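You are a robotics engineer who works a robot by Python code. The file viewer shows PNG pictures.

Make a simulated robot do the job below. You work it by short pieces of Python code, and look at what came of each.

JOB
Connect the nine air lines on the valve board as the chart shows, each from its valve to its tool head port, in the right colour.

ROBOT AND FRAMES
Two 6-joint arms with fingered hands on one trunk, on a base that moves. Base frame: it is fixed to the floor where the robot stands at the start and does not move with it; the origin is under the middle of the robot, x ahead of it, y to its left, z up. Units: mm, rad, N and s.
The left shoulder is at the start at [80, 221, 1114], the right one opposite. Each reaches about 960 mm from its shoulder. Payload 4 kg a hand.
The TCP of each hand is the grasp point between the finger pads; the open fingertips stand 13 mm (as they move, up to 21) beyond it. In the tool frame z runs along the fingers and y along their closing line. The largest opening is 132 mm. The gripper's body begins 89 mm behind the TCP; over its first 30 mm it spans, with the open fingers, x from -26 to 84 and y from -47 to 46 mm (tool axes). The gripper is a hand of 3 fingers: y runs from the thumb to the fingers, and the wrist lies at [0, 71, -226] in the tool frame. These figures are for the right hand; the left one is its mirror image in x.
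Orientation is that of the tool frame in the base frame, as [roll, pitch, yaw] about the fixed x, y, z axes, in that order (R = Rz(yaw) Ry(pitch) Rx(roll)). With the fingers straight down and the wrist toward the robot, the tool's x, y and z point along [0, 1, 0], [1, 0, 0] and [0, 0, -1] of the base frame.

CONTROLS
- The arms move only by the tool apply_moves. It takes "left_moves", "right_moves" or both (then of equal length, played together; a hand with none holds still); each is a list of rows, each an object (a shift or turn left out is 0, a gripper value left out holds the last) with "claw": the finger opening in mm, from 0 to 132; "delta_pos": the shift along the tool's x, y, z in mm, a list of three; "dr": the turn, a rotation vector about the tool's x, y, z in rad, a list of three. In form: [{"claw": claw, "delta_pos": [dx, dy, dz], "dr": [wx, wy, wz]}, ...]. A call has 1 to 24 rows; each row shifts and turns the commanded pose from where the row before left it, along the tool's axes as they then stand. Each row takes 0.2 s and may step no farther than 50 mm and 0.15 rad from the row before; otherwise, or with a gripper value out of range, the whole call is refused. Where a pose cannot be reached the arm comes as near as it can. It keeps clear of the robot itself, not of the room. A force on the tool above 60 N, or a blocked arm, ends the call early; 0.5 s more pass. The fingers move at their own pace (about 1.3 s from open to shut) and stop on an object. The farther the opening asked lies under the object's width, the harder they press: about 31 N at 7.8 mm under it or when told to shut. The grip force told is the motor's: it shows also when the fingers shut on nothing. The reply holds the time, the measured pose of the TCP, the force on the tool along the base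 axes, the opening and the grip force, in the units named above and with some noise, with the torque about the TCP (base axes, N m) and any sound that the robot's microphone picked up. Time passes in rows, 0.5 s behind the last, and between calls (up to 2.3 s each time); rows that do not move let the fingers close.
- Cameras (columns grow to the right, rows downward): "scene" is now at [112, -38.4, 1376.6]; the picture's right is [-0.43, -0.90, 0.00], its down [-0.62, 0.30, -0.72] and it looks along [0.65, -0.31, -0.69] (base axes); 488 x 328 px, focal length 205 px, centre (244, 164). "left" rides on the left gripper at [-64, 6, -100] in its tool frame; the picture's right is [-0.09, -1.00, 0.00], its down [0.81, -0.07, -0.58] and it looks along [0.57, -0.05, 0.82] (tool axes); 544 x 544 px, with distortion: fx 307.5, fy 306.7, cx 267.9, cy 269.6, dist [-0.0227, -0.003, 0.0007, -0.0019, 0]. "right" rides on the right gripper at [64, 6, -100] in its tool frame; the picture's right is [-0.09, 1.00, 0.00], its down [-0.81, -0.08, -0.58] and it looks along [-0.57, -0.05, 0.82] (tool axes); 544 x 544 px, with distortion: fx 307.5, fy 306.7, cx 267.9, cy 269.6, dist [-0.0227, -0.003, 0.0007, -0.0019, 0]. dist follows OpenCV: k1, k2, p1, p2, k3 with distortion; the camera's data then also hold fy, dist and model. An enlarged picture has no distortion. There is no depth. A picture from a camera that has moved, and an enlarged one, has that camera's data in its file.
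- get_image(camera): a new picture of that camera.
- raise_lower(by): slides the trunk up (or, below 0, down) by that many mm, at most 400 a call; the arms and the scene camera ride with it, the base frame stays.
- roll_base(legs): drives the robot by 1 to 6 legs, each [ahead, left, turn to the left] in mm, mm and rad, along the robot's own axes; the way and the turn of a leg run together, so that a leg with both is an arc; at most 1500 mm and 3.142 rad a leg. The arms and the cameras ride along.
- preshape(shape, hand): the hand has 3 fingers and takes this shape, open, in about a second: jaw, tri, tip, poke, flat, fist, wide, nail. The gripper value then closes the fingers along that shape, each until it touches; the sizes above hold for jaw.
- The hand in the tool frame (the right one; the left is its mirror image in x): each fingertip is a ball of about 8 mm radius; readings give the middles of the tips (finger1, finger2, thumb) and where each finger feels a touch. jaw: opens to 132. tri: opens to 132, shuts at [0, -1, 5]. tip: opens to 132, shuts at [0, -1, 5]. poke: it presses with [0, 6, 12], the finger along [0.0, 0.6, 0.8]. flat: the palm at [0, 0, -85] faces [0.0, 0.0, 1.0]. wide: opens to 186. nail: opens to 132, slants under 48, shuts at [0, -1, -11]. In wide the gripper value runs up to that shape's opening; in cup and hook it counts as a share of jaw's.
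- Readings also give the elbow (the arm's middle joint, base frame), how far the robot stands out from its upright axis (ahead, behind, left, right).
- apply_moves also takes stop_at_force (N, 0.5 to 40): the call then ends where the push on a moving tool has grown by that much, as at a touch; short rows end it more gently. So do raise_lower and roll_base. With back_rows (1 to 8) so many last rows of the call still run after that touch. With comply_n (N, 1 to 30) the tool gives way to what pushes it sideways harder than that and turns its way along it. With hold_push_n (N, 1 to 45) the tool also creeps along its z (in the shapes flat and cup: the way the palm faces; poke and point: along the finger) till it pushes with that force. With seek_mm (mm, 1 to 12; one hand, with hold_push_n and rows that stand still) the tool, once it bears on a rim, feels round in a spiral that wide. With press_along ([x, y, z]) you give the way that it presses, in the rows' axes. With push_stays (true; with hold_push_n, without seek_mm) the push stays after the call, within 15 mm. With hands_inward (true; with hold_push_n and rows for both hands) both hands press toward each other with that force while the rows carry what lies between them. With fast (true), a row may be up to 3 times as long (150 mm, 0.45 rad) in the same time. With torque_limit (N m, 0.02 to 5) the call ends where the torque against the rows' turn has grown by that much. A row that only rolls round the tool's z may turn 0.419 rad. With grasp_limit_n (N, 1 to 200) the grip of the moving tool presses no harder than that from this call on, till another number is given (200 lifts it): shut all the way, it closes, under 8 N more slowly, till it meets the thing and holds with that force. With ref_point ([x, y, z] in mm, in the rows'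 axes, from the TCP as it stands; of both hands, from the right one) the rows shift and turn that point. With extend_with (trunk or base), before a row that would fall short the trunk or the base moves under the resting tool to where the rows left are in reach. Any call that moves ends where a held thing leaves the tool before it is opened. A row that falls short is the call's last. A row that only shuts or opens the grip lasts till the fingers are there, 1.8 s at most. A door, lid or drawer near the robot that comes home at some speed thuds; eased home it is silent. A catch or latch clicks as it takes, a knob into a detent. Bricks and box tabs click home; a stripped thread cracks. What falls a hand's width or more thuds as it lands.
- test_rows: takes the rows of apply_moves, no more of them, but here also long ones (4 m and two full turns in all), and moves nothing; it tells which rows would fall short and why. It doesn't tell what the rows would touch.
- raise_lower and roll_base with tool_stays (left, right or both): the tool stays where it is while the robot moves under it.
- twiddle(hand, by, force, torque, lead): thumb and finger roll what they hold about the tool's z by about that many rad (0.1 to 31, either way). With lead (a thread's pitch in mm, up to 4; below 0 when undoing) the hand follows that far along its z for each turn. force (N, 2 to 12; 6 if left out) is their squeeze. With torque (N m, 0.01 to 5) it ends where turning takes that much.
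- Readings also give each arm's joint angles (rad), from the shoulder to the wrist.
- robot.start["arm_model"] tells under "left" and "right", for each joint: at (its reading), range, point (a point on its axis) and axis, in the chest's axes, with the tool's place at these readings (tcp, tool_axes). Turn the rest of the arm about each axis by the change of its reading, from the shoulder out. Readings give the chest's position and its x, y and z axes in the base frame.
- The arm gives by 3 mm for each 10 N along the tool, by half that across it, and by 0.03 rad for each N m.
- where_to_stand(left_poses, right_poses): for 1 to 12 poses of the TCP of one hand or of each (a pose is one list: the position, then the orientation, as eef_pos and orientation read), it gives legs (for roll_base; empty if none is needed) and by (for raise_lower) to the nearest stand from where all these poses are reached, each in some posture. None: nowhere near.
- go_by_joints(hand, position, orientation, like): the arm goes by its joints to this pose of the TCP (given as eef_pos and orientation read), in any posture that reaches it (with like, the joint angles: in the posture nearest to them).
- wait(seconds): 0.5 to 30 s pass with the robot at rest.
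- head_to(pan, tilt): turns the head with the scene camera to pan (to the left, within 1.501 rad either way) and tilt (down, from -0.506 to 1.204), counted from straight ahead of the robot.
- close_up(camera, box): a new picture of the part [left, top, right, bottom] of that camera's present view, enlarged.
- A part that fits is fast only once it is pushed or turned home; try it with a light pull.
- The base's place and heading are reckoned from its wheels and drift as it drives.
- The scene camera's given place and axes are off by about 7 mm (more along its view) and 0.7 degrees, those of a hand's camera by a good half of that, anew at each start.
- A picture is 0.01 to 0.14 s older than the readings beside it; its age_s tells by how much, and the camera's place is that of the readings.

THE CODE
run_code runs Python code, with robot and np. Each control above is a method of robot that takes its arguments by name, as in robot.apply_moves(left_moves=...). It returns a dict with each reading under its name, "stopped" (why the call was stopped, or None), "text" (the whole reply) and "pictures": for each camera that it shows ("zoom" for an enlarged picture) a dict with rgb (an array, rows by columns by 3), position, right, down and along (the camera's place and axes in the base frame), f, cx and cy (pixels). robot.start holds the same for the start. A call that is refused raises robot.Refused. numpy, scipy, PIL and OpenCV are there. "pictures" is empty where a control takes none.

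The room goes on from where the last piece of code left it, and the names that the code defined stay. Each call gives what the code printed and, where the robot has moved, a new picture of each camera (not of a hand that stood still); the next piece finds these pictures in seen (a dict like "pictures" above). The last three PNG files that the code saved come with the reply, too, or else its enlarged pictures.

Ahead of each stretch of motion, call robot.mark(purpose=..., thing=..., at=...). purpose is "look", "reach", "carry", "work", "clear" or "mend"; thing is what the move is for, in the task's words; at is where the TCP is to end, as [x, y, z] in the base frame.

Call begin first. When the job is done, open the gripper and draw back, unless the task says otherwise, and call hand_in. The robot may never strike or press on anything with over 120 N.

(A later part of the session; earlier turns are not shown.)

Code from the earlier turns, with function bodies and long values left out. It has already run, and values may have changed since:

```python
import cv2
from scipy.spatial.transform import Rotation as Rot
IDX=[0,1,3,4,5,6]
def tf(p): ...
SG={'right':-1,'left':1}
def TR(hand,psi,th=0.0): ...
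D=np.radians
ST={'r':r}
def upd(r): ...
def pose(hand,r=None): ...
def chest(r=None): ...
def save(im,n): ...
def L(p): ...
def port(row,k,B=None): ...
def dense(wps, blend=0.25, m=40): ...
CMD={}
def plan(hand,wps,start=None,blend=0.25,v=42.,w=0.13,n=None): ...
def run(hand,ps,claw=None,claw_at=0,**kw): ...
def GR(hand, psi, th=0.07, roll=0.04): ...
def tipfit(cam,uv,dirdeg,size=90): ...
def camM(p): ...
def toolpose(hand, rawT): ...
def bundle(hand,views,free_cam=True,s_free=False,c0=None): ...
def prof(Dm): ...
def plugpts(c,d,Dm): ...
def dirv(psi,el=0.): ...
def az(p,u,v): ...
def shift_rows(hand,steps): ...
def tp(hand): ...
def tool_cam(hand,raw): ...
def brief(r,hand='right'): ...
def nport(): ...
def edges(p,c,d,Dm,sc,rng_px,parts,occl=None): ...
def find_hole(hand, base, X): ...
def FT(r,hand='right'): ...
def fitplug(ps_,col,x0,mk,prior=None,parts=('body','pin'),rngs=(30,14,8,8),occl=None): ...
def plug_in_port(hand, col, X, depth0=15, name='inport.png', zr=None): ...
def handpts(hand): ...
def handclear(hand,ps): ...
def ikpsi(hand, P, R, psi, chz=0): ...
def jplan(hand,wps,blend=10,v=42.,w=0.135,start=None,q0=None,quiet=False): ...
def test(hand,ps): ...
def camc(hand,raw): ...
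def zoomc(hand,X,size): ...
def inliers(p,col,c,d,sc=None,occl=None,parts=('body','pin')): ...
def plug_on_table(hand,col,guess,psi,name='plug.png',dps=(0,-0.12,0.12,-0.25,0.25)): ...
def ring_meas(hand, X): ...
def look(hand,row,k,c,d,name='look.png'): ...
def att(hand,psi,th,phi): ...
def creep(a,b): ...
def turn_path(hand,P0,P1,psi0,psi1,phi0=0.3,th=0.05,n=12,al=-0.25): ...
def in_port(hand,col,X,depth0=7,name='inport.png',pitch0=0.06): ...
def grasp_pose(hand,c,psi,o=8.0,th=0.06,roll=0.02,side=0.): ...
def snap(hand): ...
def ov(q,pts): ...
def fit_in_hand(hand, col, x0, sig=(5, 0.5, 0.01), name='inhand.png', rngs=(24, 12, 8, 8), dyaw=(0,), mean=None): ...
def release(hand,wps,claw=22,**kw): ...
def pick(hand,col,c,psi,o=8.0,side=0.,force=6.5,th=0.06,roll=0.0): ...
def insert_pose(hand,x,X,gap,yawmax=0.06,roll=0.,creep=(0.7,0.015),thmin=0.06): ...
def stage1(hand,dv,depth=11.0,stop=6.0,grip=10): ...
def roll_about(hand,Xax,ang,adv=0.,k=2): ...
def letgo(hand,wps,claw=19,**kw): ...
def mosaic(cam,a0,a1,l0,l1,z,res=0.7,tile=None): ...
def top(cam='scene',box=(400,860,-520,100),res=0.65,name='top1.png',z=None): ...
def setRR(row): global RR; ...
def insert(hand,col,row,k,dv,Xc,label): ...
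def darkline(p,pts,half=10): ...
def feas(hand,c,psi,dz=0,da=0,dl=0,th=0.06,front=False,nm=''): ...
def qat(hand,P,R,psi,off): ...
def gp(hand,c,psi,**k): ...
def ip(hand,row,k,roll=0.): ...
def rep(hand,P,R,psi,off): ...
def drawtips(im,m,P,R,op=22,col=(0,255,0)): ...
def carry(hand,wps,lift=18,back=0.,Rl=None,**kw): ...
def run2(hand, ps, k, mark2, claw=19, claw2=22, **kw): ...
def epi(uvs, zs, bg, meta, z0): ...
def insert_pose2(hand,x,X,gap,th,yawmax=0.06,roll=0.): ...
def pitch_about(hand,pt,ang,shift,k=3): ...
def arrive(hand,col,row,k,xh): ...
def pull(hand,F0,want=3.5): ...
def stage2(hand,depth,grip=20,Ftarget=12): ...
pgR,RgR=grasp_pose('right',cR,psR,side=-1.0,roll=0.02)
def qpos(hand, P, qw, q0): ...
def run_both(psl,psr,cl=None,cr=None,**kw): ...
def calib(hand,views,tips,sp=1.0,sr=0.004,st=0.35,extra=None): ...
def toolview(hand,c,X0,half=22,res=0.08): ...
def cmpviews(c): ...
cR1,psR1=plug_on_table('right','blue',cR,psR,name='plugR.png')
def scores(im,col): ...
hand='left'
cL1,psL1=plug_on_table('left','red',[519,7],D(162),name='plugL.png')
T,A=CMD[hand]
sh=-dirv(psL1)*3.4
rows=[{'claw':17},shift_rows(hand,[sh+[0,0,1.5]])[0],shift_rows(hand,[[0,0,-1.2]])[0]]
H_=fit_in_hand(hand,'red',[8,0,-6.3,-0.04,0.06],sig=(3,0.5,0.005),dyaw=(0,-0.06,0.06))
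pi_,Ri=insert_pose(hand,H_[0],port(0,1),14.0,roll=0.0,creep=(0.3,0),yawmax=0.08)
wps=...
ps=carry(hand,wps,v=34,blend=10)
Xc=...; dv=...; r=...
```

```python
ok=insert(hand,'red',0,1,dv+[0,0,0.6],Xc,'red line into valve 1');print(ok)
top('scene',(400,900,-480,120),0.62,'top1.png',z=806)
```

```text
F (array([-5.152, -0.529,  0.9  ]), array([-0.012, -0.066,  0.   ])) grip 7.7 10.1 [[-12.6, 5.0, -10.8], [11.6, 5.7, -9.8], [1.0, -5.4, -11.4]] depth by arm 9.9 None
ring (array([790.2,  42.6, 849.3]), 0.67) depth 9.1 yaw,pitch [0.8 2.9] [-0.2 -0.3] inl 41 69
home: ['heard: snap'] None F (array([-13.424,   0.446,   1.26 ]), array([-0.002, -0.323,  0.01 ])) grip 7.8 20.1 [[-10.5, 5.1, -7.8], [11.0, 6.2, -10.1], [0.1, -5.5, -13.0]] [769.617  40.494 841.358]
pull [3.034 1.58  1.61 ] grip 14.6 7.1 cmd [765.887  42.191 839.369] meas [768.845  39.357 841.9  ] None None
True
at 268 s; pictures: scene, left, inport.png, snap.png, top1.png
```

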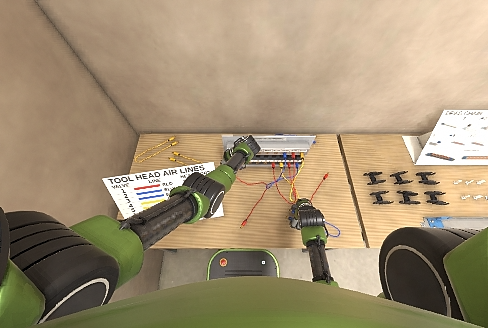

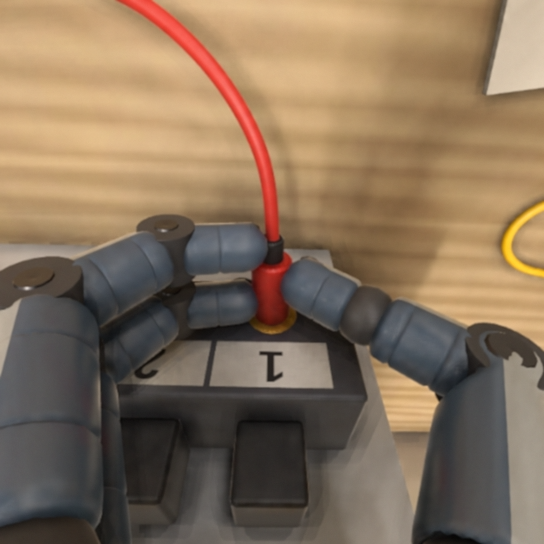

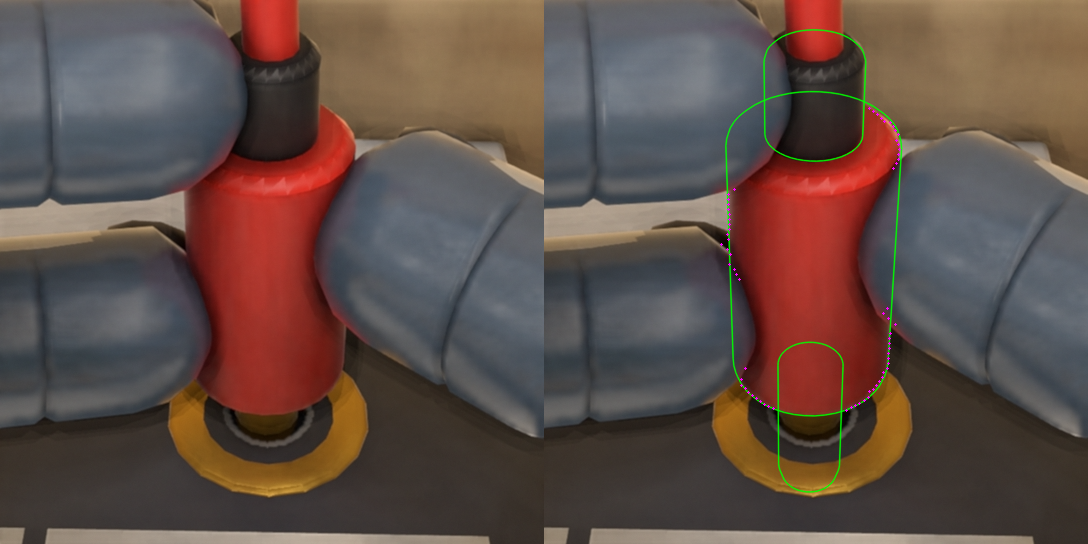

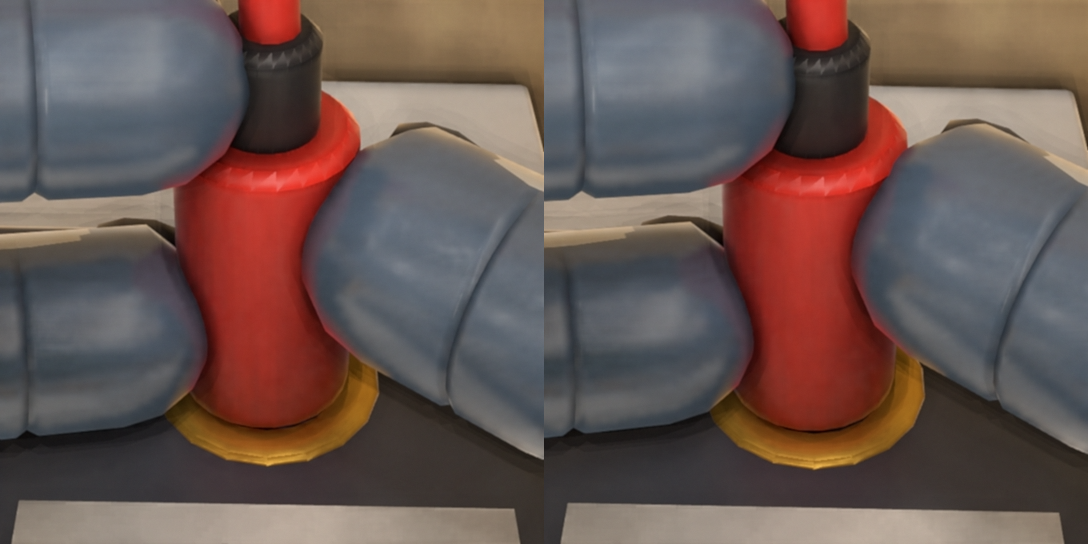

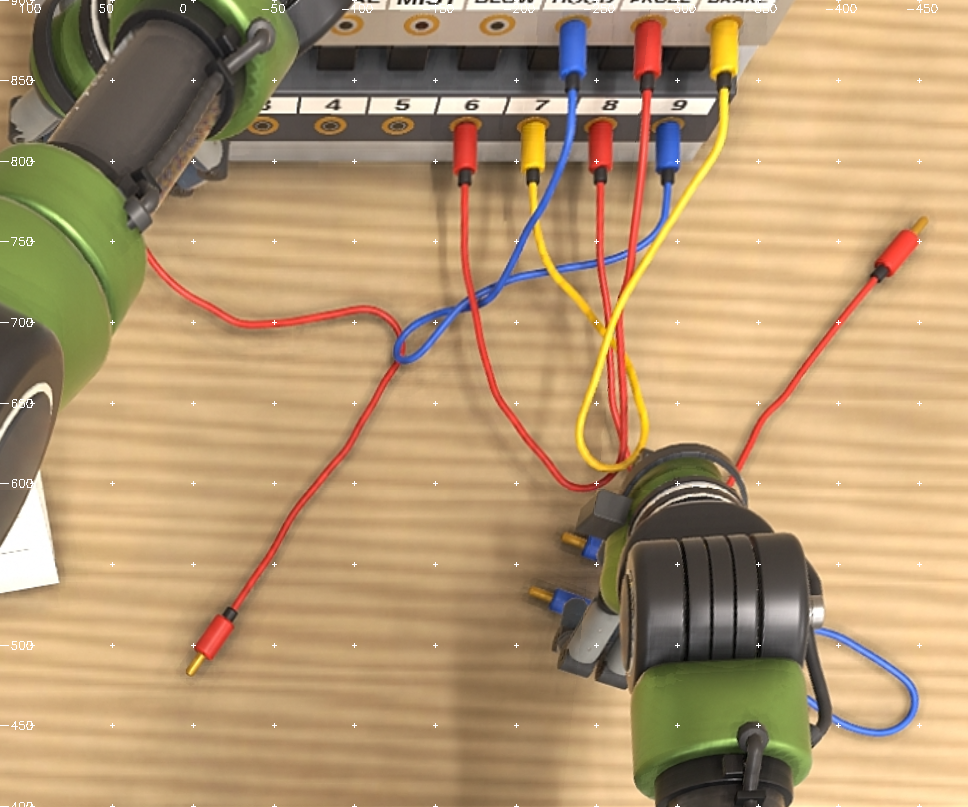

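```python
from scipy.optimize import minimize
from scipy.interpolate import splprep,splev
def rope_from(pts,N=26):
    pts=np.array(pts,float);tck,_=splprep(pts.T,s=0,k=3);u=np.linspace(0,1,600);P=np.array(splev(u,tck)).T
    s=np.r_[0,np.cumsum(np.linalg.norm(np.diff(P,axis=0),axis=1))];Q=np.c_[np.interp(np.linspace(0,s[-1],N+1),s,P[:,0]),np.interp(np.linspace(0,s[-1],N+1),s,P[:,1])]
    d=np.diff(Q,axis=0);return Q,np.unwrap(np.arctan2(d[:,1],d[:,0])),np.linalg.norm(d,axis=1).mean()
def simrope(pts,path,EI=500,fp=0.04,fc=1e-4,air=90,rest=None,step=8):
    # pts: cord from the held sleeve to the free sleeve; path: (a,l,psi) of the held sleeve end
    Q,th,ds=rope_from(pts);th=np.r_[th,th[-1]];ln=np.r_[np.full(len(th)-1,ds),33.]
    path=np.array(path,float);base0=path[0,2]+np.pi;th=th-2*np.pi*np.round((th[0]-base0)/2/np.pi)
    k0=np.diff(np.r_[base0,th]) if rest is None else rest
    s=np.cumsum(ln);w=fc*ds*np.clip((s-air)/40,0,1);w[-2]+=fp*0.45;w[-1]=fp*0.55
    kk=np.full(len(th),EI/ds);kk[0]*=2;kk[-1]*=2
    pos=lambda b,t:b+np.cumsum(np.c_[np.cos(t),np.sin(t)]*ln[:,None],0)
    X=pos(path[0,:2],th);hist=[np.r_[[path[0,:2]],X]]
    for a,b in zip(path[:-1],path[1:]):
        m=max(1,int(max(np.linalg.norm(b[:2]-a[:2])/step,abs(b[2]-a[2])/0.1)))
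        for u in np.linspace(0,1,m+1)[1:]:
            c=a+(b-a)*u
            def E(t):
                k=np.diff(np.r_[c[2]+np.pi,t])-k0;Y=pos(c[:2],t);dY=Y-X;r=np.sqrt((dY**2).sum(1)+0.04)
                F=dY*(w/r)[:,None];G=np.cumsum(F[::-1],0)[::-1];M=kk*k
                return 0.5*(M*k).sum()+(w*r).sum(),M-np.r_[M[1:],0]+ln*(-np.sin(t)*G[:,0]+np.cos(t)*G[:,1])
            th=minimize(E,th,jac=True,method='L-BFGS-B',options=dict(maxiter=300,ftol=1e-12,gtol=1e-5)).x;X=pos(c[:2],th);hist.append(np.r_[[c[:2]],X])
    return hist
def drawropes(hs,name,extra=()):
    im=np.full((520,760,3),255,np.uint8);f=lambda P:np.c_[(180-P[:,1]),(860-P[:,0])].astype(np.int32)
    cv2.rectangle(im,(108,0),(488,70),(90,90,90),-1);cv2.line(im,(0,460),(760,460),(0,0,0),1)
    cols=[(255,0,0),(0,150,0),(0,0,255),(200,0,200),(0,170,170),(200,130,0)]
    for e in extra:cv2.polylines(im,[f(np.array(e,float))],False,(160,160,160),3)
    for i,h in enumerate(hs):
        cv2.polylines(im,[f(h[-1])],False,cols[i%6],1,cv2.LINE_AA);cv2.polylines(im,[f(h[-1][-2:])],False,cols[i%6],5)
        cv2.polylines(im,[f(np.array([x[-1] for x in h]))],False,cols[i%6],1,cv2.LINE_4)
    if name: save(im,name)
    return im
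def slv(P,psi): return [P[0]-13*np.cos(psi),P[1]-13*np.sin(psi),psi]
RBp=[(477,-276),(478,-215),(484,-150),(482,-100),(465,-73),(443,-100),(444,-160),(441,-220),(440,-274)]
RBpath=[slv((477,-288),D(-90)),slv((525,-225),D(-62)),slv((625,-165),D(-24)),slv((719,-158),0.05),slv((767,-158),0.05)]
RBfin=[(757,-158),(680,-150),(620,-115),(585,-85),(558,-98),(530,-170),(490,-222),(460,-258),(438,-284)]
RAp=[(540,0),(600,-22),(640,-41),(690,-52),(722,-68),(722,-90),(690,-95),(645,-78),(595,-52),(530,-34)]
RApath=[slv((529,4),D(160)),slv((565,-2),D(108)),slv((645,8),D(48)),slv((715,38),-0.07),slv((767,42),-0.07)]
RAfin=[(757,42),(715,15),(690,-35),(700,-108),(672,-128),(610,-88),(565,-52),(512,-23),(487,-5)]
ims=[]
for nm,(p_,pa,fin) in dict(RB=(RBp,RBpath,RBfin),RA=(RAp,RApath,RAfin)).items():
    hs=[simrope(p_,pa,EI=EI,fp=0.04,fc=1e-4) for EI in(300,700,1500,3000)]
    ims.append(drawropes(hs,None,[fin]))
save(np.concatenate(ims,1),'sim.png')
```

```text
at 268 s; pictures: sim.png
```

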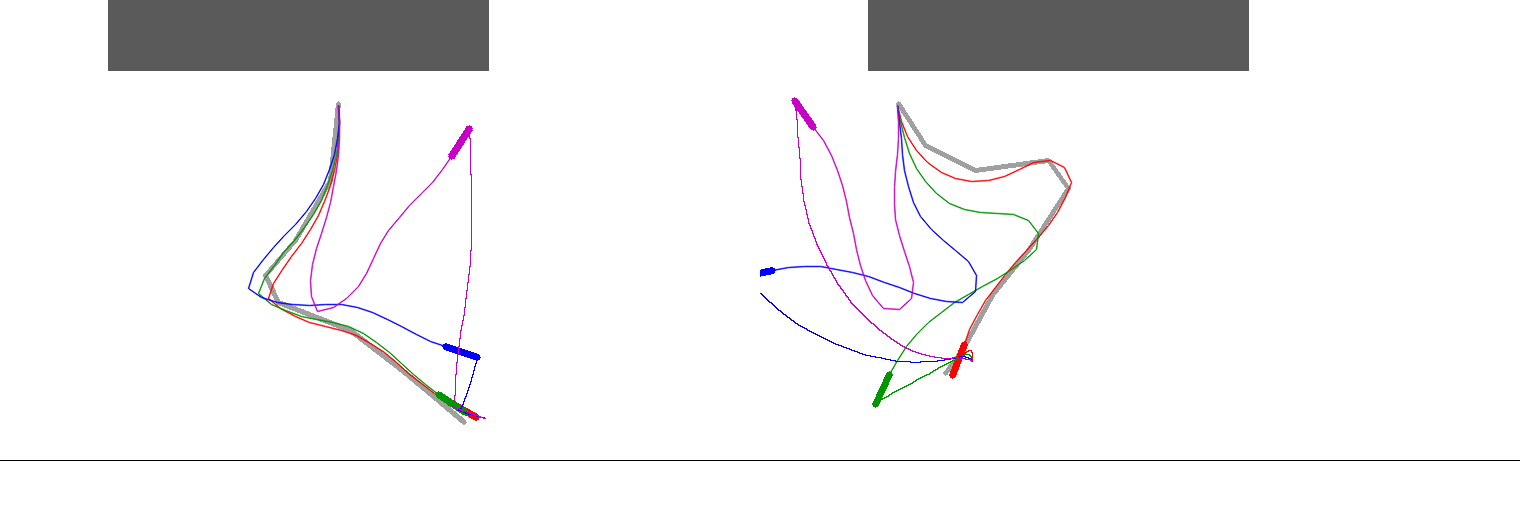

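```python
BAp=[(509,-250),(498,-290),(485,-327),(468,-372),(448,-405),(443,-430),(462,-447),(487,-425),(505,-385),(524,-328),(535,-297),(544,-275)]
st=slv((514,-239),D(70.6));en=[slv((715,0),0.05),slv((767,2),0.05)]
paths={'direct':[st,slv((590,-140),D(45)),slv((670,-40),D(22))]+en,
'left':[st,slv((520,-130),D(72)),slv((560,-40),D(55)),slv((640,0),D(22))]+en,
'farleft':[st,slv((480,-130),D(95)),slv((480,-20),D(85)),slv((540,40),D(50)),slv((640,25),D(10))]+en,
'turnfirst':[st,slv((560,-200),D(20)),slv((620,-120),D(0)),slv((680,-30),D(0))]+en}
obs=[RAfin,[(757,-158),(690,-170),(630,-190),(585,-235)]]
ims=[]
for EI in(300,500):
    hs=[simrope(BAp,pa,EI=EI) for pa in paths.values()]
    for k,h in zip(paths,hs):print(EI,k,h[-1][-1].round(),h[-1][-2].round())
    ims.append(drawropes(hs,None,obs))
save(np.concatenate(ims,1),'sim.png')
```

```text
300 direct [ 650. -230.] [ 636. -200.]
300 left [ 613. -240.] [ 605. -208.]
300 farleft [ 601. -237.] [ 595. -204.]
300 turnfirst [ 601. -259.] [ 596. -226.]
500 direct [ 664. -212.] [ 648. -182.]
500 left [ 624. -222.] [ 615. -190.]
500 farleft [ 612. -216.] [ 605. -183.]
500 turnfirst [ 601. -249.] [ 598. -217.]
at 268 s; pictures: sim.png
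```

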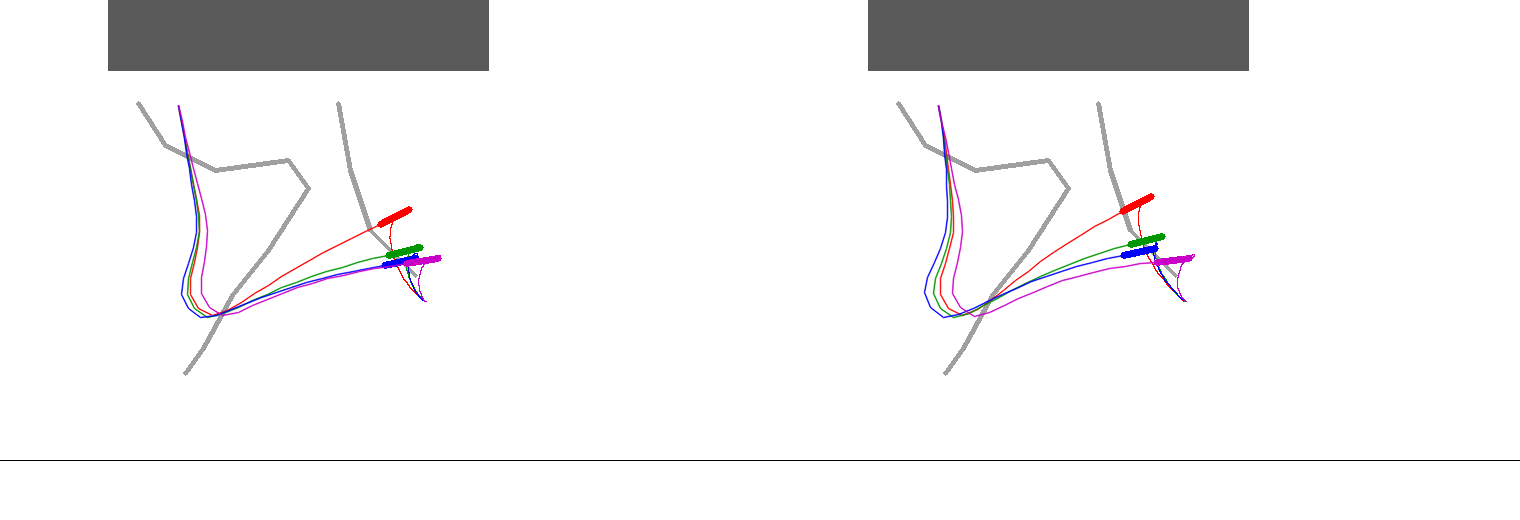

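```python
paths={'a':[st,slv((510,-180),D(35)),slv((520,-90),D(30)),slv((600,-10),D(20))]+en,
'b':[st,slv((490,-190),D(40)),slv((480,-90),D(40)),slv((540,10),D(40)),slv((640,25),D(10))]+en,
'c':[st,slv((470,-200),D(40)),slv((450,-100),D(50)),slv((480,20),D(60)),slv((620,40),D(10))]+en,
'd':[st,slv((530,-190),D(0)),slv((550,-100),D(0)),slv((620,-10),D(0))]+en}
ims=[]
for EI in(300,500):
    hs=[simrope(BAp,pa,EI=EI) for pa in paths.values()]
    for k,h in zip(paths,hs):print(EI,k,h[-1][-1].round(),h[-1][-2].round(),'min a',round(min(x[:,0].min() for x in h)))
    ims.append(drawropes(hs,None,obs))
save(np.concatenate(ims,1),'sim.png')
for off in[(0,0,0),(0,0,-20),(0,0,-40)]:
    for nm,(P,R,psi) in dict(v2=ip('right',0,2,-0.0),v2r=ip('right',0,2,0.13),mid=(np.array([520,-90,845.]),TR('right',D(30),0.06),D(30))).items():
        q,e,cl,el=rep('right',P,R,psi,off);print(off,nm,q[IDX].round(2),round(e,3),{k:round(float(v)) for k,v in cl.items() if v<40},el.round())
```

```text
300 a [ 576. -254.] [ 575. -221.] min a 353
300 b [ 567. -250.] [ 567. -217.] min a 343
300 c [ 557. -247.] [ 559. -214.] min a 335
300 d [ 570. -252.] [ 569. -219.] min a 349
500 a [ 573. -243.] [ 574. -210.] min a 349
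500 b [ 561. -239.] [ 564. -206.] min a 338
500 c [ 552. -235.] [ 556. -202.] min a 332
500 d [ 564. -241.] [ 566. -208.] min a 343
(0, 0, 0) v2 [-0.58  0.89 -0.05 -0.65 -1.26 -0.67] 0.053 {'board': 7, 'chart': 14} [ 343.  -49. -206.]
(0, 0, 0) v2r [-0.53  0.68  0.39 -0.55 -1.33 -0.84] 0.0 {'board': -7, 'chart': 37} [ 306.  -87. -268.]
(0, 0, 0) mid [-0.8  -0.24  1.64 -0.68 -1.57 -1.21] 0.0 {} [  42. -259. -373.]
(0, 0, -20) v2 [-0.58  0.78  0.24 -0.64 -1.4  -0.77] 0.004 {'board': -6, 'chart': 14} [ 321.  -63. -241.]
(0, 0, -20) v2r [-0.53  0.58  0.63 -0.54 -1.46 -0.92] 0.0 {'board': -7, 'chart': 37} [ 284. -100. -292.]
(0, 0, -20) mid [-0.8  -0.25  1.71 -0.68 -1.61 -1.25] 0.0 {} [  38. -262. -372.]
(0, 0, -40) v2 [-0.58  0.64  0.57 -0.63 -1.55 -0.89] 0.0 {'board': -6, 'chart': 14} [ 291.  -82. -278.]
(0, 0, -40) v2r [-0.53  0.54  0.77 -0.53 -1.54 -0.97] 0.0 {'board': -7, 'chart': 37} [ 272. -107. -302.]
(0, 0, -40) mid [-0.8  -0.27  1.78 -0.69 -1.66 -1.28] 0.0 {} [  36. -265. -372.]
at 268 s; pictures: sim.png
```

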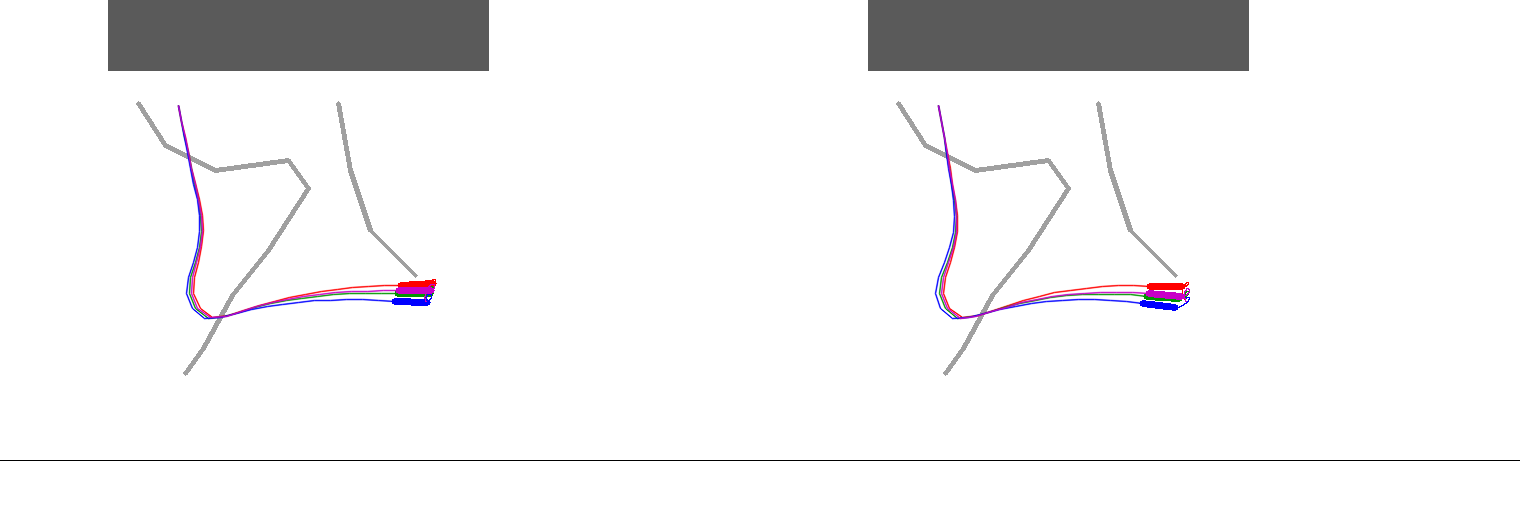

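```python
hand='left'
qpark=np.array([0.096,-0.012,0,2.377,-0.599,-1.681,-1.831])
w1=(np.array([725,25,960.]),TR('left',0,0.16));q2=qpos('left',[700,25,1125],[-0.75,-1.72,-1.2],np.array([-0.5,0,0,2.0,0,0,0]))
ps=letgo('left',[w1,q2,qpark],v=46,blend=16)
for p_,R_ in ps: print(p_.round(),end=' ')
print()
if test('left',ps) and min(ST['info']['hand']['chart'],ST['info']['arm']['chart'])>18:
    robot.mark(purpose='clear',thing='red line in valve 1',at=L(ps[-1][0]))
    r=run('left',ps,claw=22);brief(r,'left')
    robot.mark(purpose='reach',thing='blue line for valve 2',at=L(pgR))
    r=upd(robot.raise_lower(by=-35,tool_stays='right'));print(r['stopped'],chest()[0],pose('right')[0],CMD['right'][0])
    CMD['left']=pose('left')
```

```text
rows 15 margin 0.16 err 0.1 arm {'wall': 210, 'board': -5, 'chart': 53, 'table': 156} hand {'table': 48, 'wall': 228, 'chart': 24, 'board': 9} end q [ 0.1  -0.01  2.38 -0.6  -1.68 -1.83]
[766.  42. 839.] [767.  42. 840.] [767.  42. 842.] [766.  42. 847.] [762.  41. 860.] [751.  37. 892.] [736.  30. 931.] [724.  26. 972.] [ 718.   25. 1008.] [ 712.   25. 1045.] [ 706.   26. 1086.] [ 701.   41. 1124.] [ 700.   81. 1138.] [ 700.  122. 1148.] [ 700.  164. 1158.] [ 701.  205. 1168.] [ 701.  247. 1178.] [ 701.  280. 1186.] [ 701.  297. 1190.] 
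every row is in reach
clock: 272.3
left_wrist_force: [0.1, 0.0, 0.2]
left_ft_torque: [-0.04, 0.03, -0.02]
left_grip_width: 22.5
left_gripper_force: 0.0
left_fingertips: [[-11.2, 19.0, -10.9], [11.5, 19.1, -10.8], [-0.6, -20.8, -12.3]]
left_joint angles: [0.086, -0.012, 0.0, 2.384, -0.606, -1.682, -1.829]
None [ 200.009  -12.375 1509.   ] [ 519.225 -241.825  835.3  ] [ 518.526 -240.891  832.5  ]
at 273 s; pictures: scene, left
```

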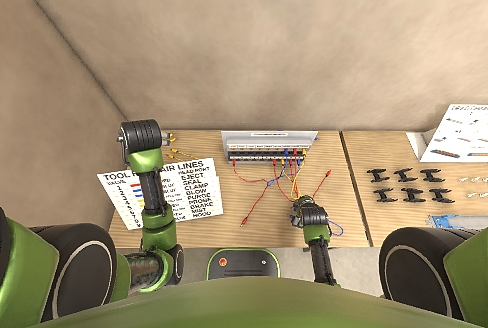

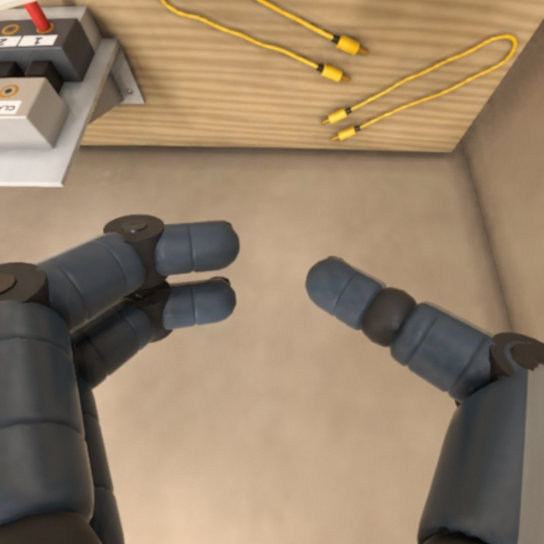

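```python
hand='right'
def meas(hand,k=5):
    P=[];Rs=[]
    for _ in range(k):
        T,A=tp(hand);P.append(T);Rs.append(A)
    return np.mean(P,0),Rot.from_matrix(np.array(Rs)).mean().as_matrix(),np.std(P,0)
T,A,sd=meas(hand);print(T,sd,Rot.from_matrix(A.T@CMD[hand][1]).as_rotvec())
CMD[hand]=(T,CMD[hand][1])
def pick(hand,col,c,psi,o=8.3,side=0.,force=7,th=0.06,roll=0.02,claw=None):
    pg,Rg=grasp_pose(hand,c,psi,o=o,side=side,th=th,roll=roll)
    z0=CMD[hand][0][2]-pg[2]
    ps=plan(hand,[(pg+[0,0,min(17,z0-2)],Rg),(pg+[0,0,3.0],Rg)],v=14,blend=0.05)
    r=run(hand,ps,claw=claw)
    if r['stopped']:return None
    xa,_,_=fit_in_hand(hand,col,[SG[hand]*o,side-0.3,-2.5,0,th],sig=(5,3,0.005),name='inhand0.png')
    ex=xa[0]*SG[hand]-o;ey=xa[1]-(side-0.3);sh=np.zeros(3)
    if ST['inl']>90 and abs(ex)<7:
        sh=dirv(psi)*ex*(abs(ex)>0.7)+Rg[:,1]*np.clip(ey,-1.5,1.5)*(abs(ey)>0.8);sh[2]=0
    first=shift_rows(hand,[sh+[0,0,-1.0]]) 
    for i in range(3):
        r=upd(robot.apply_moves(**{hand+'_moves':(first if i==0 else [{}])+[{}]*2},hold_push_n=3));print('down',r[hand+'_eef_pos'][2],r.get(hand+'_touch'),FT(r,hand)[0])
        if r.get(hand+'_touch') or tf(r[hand+'_wrist_force'])[2]>2.2:break
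    CMD[hand]=(np.r_[(pg+sh)[:2],797.0],Rg)
    xa,_,_=fit_in_hand(hand,col,[SG[hand]*o,side-0.3,-5.3,0,th],sig=(5,3,0.005),name='inhand0.png')
    if xa[2]>-2.5: print('too high on the plug');return None
    r=upd(robot.apply_moves(**{hand+'_moves':[{'claw':0},{}]},grasp_limit_n=force,hold_push_n=3));print('shut',r[hand+'_grip_width'],r[hand+'_gripper_force'],r[hand+'_fingertips'],r.get(hand+'_touch'),r[hand+'_eef_pos'][2])
    ft=np.array(r[hand+'_fingertips']);y0=(ft[:2,1].max()+ft[2,1])/2+0.8
    return fit_in_hand(hand,col,[xa[0],y0,-5.9+(xa[2]+5.3)*0.4,-0.04,th],sig=(3,0.3,0.005),dyaw=(0,-0.06,0.06))
c1,psi1=plug_on_table('right','blue',cR1,psR1)
H_=pick(hand,'blue',c1,psi1,side=-0.5)
```

```text
[ 519.993 -243.059  833.647] [0. 0. 0.] [ 0.008  0.001 -0.001]
plug [ 517.348 -233.417] 70.9 inl 114 of 116 0.49
in hand [-7.3 -1.1 -2.9] yaw -0.6 el 3.4 tip [-35.3  -1.3  -1.3] inl 151 of 150 0.24
down 798.7 [None, None, [4.3, -18.4, -1.5]] [-0.023  0.264  0.39 ]
in hand [-8.6 -1.1 -5.9] yaw -0.6 el 3.4 tip [-36.5  -1.4  -4.2] inl 155 of 156 0.3
shut 8.7 6.9 [[12.0, 11.0, -11.3], [-12.1, 12.4, -11.1], [0.3, -12.9, -13.0]] [[11.3, 4.8, -10.8], [-11.6, 6.1, -9.9], [0.3, -6.9, -10.1]] 798.1
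in hand [-8.8  0.1 -6.2] yaw -3.6 el 3.4 tip [-36.7  -1.6  -4.5] inl 125 of 159 0.64
at 277 s; pictures: scene, right, plug.png, inhand0.png, inhand.png
```

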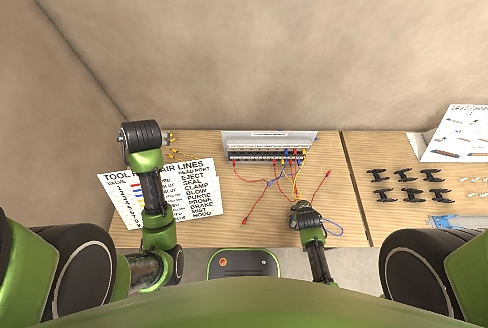

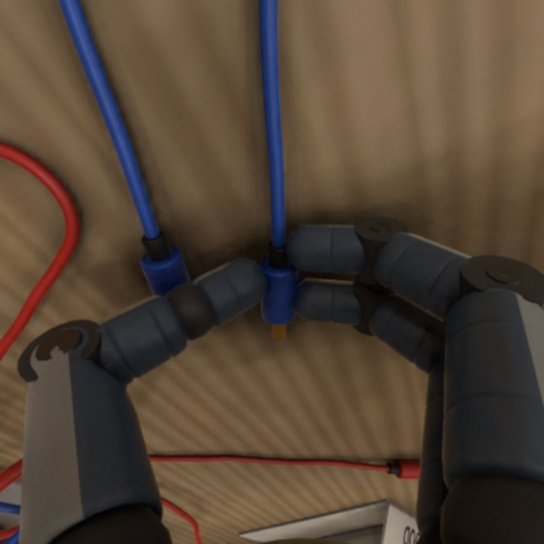

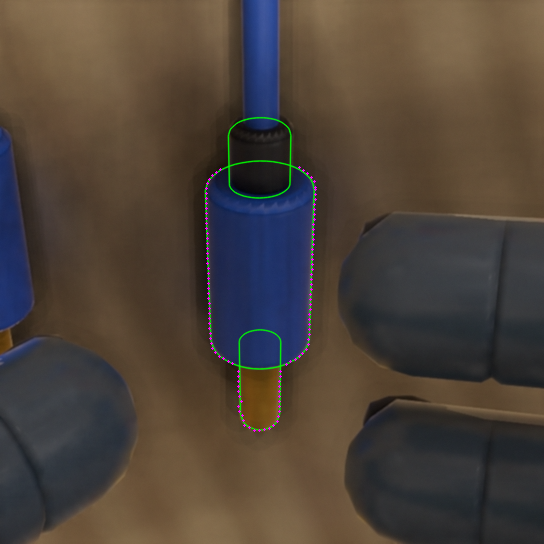

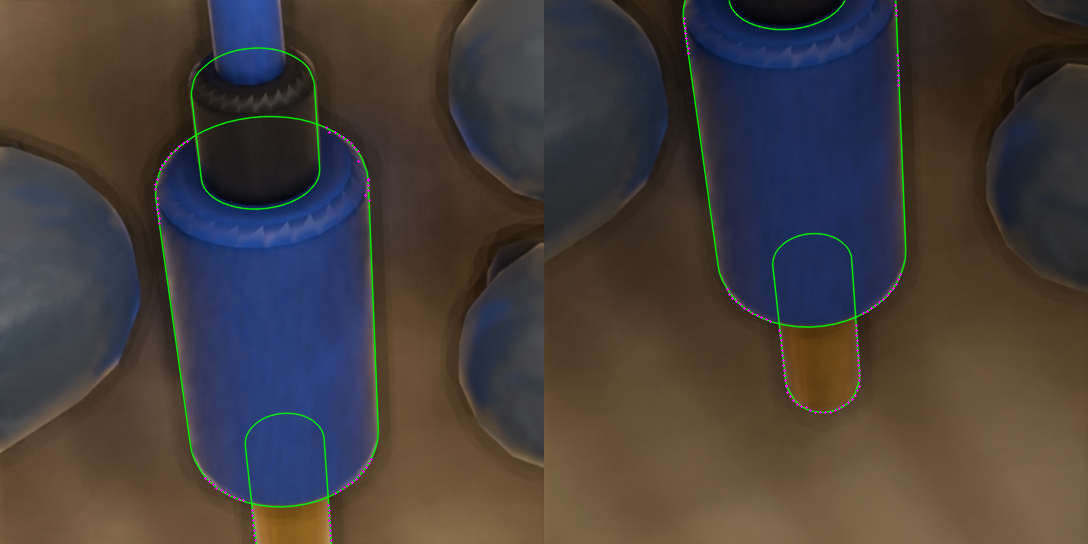

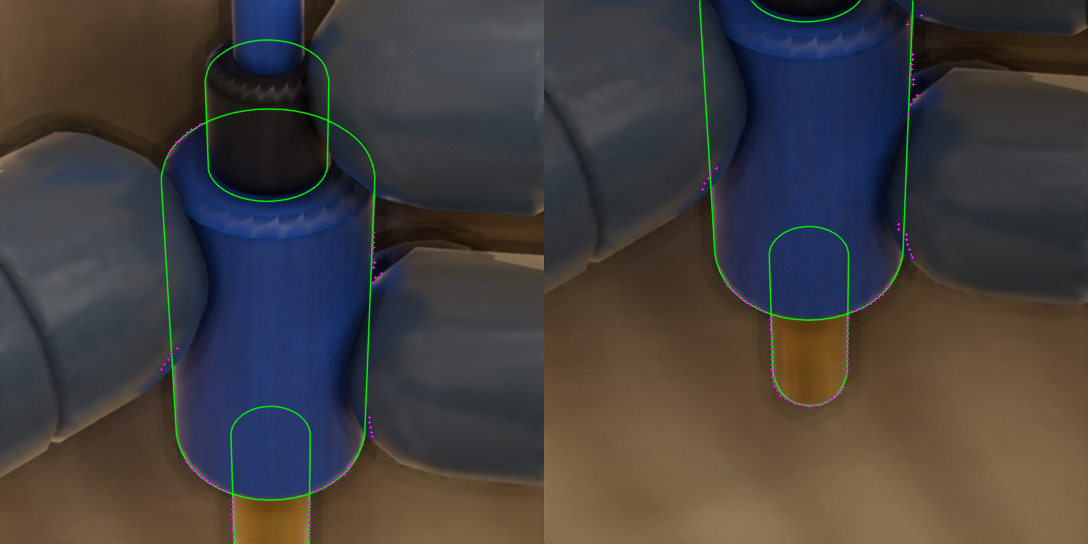

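```python
pi_,Ri=insert_pose(hand,H_[0],port(0,2),13.0,roll=0.13,creep=(0.3,0))
wps=[([520,-190,835],att(hand,D(22),0.06,0.03),D(22)),([540,-95,845],att(hand,D(12),0.06,0.08),D(12)),([620,-12,858],att(hand,D(10),0.06,0.13),D(10)),(pi_+[-18,0,15],Ri),(pi_,Ri)]
ps=carry(hand,wps,v=36,blend=10)
for p_,R_ in ps: print(p_.round(),end=' ')
print()
if test(hand,ps+[(pi_+[35,0,0],Ri)]):
    robot.mark(purpose='carry',thing='blue line to valve 2',at=L(pi_))
    r=run(hand,ps);brief(r,hand)
    setRR(0); xh,ch_,dh,dv,Xc=arrive(hand,'blue',0,2,H_[0])
```

```text
rows 18 margin 0.25 err 0.1 arm {'wall': 246, 'board': 31, 'chart': 25, 'table': 117} hand {'table': 7, 'wall': 246, 'chart': 56, 'board': 27} end q [-0.55  0.46  0.88 -0.52 -1.58 -0.99]
[ 514. -241.  797.] [ 514. -241.  801.] [ 514. -241.  808.] [ 514. -239.  819.] [ 515. -233.  823.] [ 516. -226.  825.] [ 516. -219.  827.] [ 517. -211.  829.] [ 518. -204.  831.] [ 519. -196.  833.] [ 523. -174.  837.] [ 531. -140.  840.] [ 539. -106.  844.] [557. -78. 848.] [581. -53. 852.] [605. -28. 855.] [635. -11. 857.] [669.  -5. 857.] [703.  -0. 856.] [730.   2. 849.] [741.   2. 841.] 
every row is in reach
off target [-2.37   3.551  0.374] 0.00929741643503641
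clock: 281.6
right_wrist_force: [0.6, 0.1, 1.1]
right_ft_torque: [0.0, 0.03, 0.0]
right_grip_width: 8.3
right_gripper_force: 7.4
right_fingertips: [[12.0, 11.0, -11.3], [-12.1, 12.4, -11.1], [0.3, -13.1, -11.5]]
right_touch: [[12.7, 4.0, -9.7], [-11.3, 4.5, -9.9], [0.3, -7.4, -10.5]]
right_joint angles: [-0.559, 0.45, 0.0, 0.895, -0.517, -1.595, -0.993]
in hand [-8.8  0.1 -5.3] yaw -4.4 el 2.6 tip [-36.7  -2.   -4. ] inl 126 of 147 0.96
Traceback (most recent call last):
  File "code162", line 10, in <module>
    setRR(0); xh,ch_,dh,dv,Xc=arrive(hand,'blue',0,2,H_[0])
                              ~~~~~~^^^^^^^^^^^^^^^^^^^^^^^
  File "code137", line 9, in arrive
    dv,Xc=look(hand,row,k,c,d);print('world pitch',np.degrees((CMD[hand][1]@d)[2]).round(1),'yaw',np.degrees((CMD[hand][1]@d)[1]-BD['yaw']).round(1))
          ~~~~^^^^^^^^^^^^^^^^
  File "code64", line 31, in look
    T,A=CMD[hand];tip=T+A@(c+d*LT);X0=port(row,k);o=ring_meas(hand,X0);Xc=X0
        ~~~^^^^^^
KeyError: 'right'
at 282 s; pictures: scene, right, inhand.png
```

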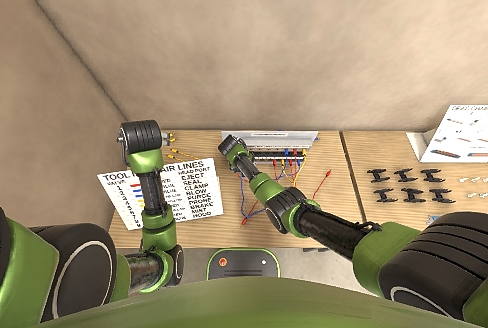

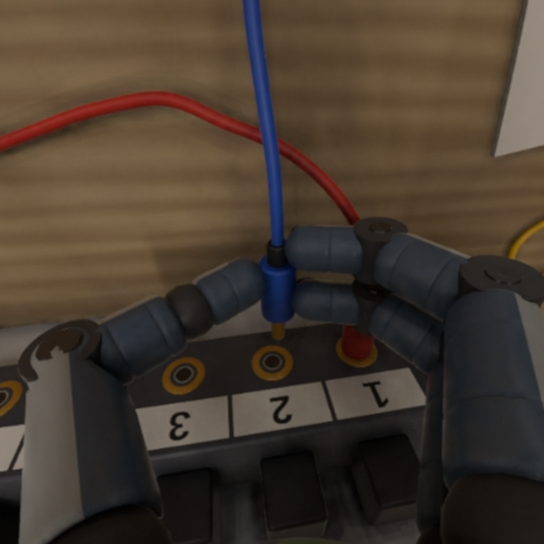

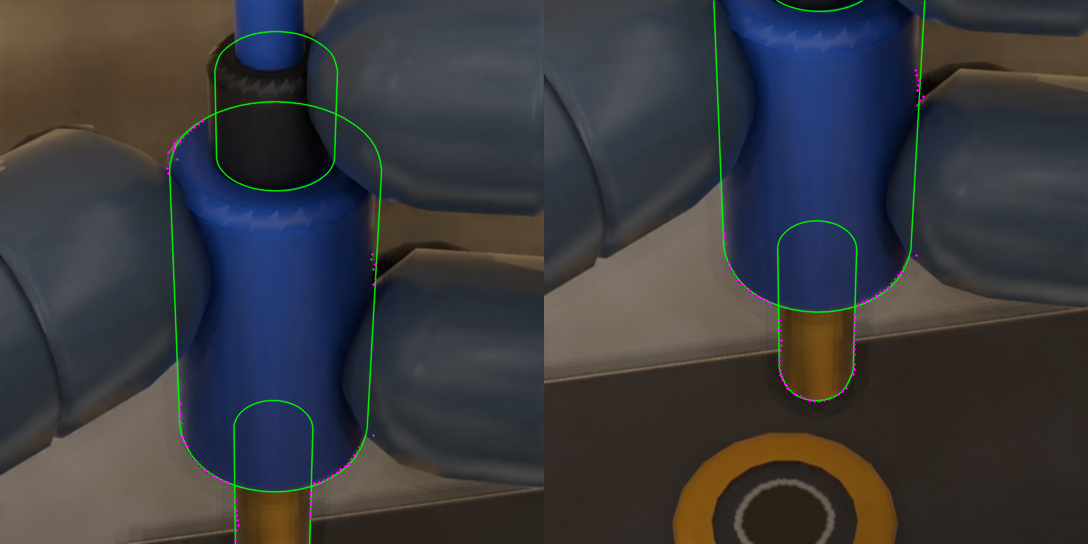

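```python
CMD[hand]=(ps[-1][0]+[-1.7,2.8,0],ps[-1][1])
xh,ch_,dh,dv,Xc=arrive(hand,'blue',0,2,H_[0])
```

```text
in hand [-8.8  0.1 -5.3] yaw -4.4 el 2.7 tip [-36.7  -2.   -4. ] inl 128 of 144 0.91
ring off [ 0.  -1.   2.1] r 9.397 cov 1.0 range diff 0.4
port - tip [14.8 -3.3  2.3] port [790.4   1.4 849.2]
world pitch 0.6 yaw -1.6
at 282 s; pictures: inhand.png, look.png
```

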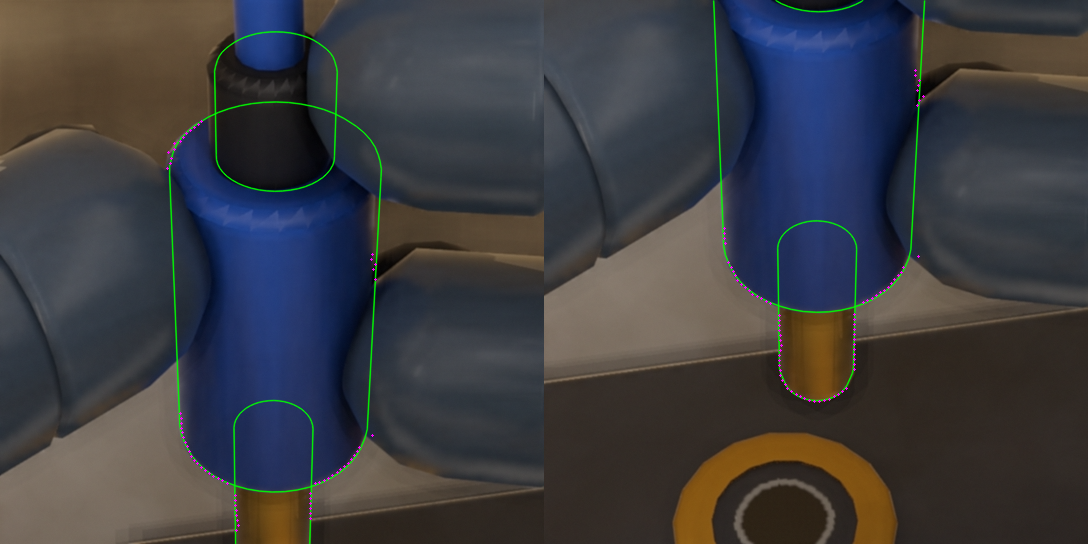

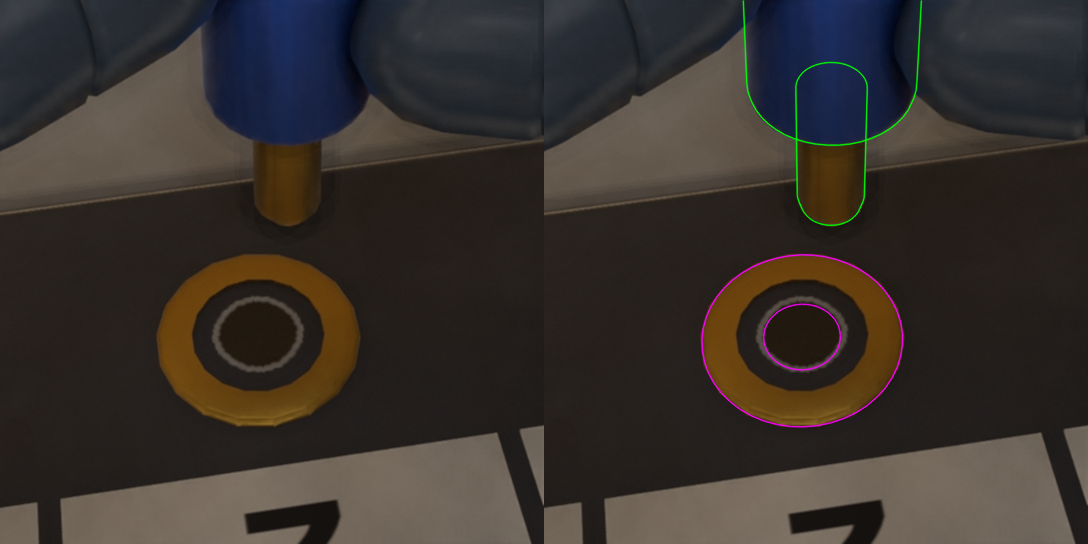

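```python
ok=insert(hand,'blue',0,2,dv+[0,0,-0.2],Xc,'blue line into valve 2');print(ok)
top('scene',(400,900,-480,120),0.62,'top1.png',z=806)
```

```text
F (array([-7.5  ,  0.051,  2.4  ]), array([ 0.031, -0.074, -0.06 ])) grip 7.1 9.8 [[11.1, 3.6, -9.5], [-11.8, 6.1, -9.2], [-0.7, -5.8, -10.4]] depth by arm 9.0 None
ring (array([791.6,   2. , 849.8]), 0.67) depth 9.5 yaw,pitch [0.  2.1] [ 0.  -0.2] inl 42 50
home: [] None F (array([-15.428,   0.001,   2.66 ]), array([ 0.013, -0.266,  0.04 ])) grip 6.5 5.1 [[7.5, 4.6, -4.8], [-11.0, 5.4, -7.8], [-0.1, -6.7, -10.0]] [768.123   1.316 841.93 ]
False
at 286 s; pictures: scene, right, inport.png, snap.png, top1.png
```

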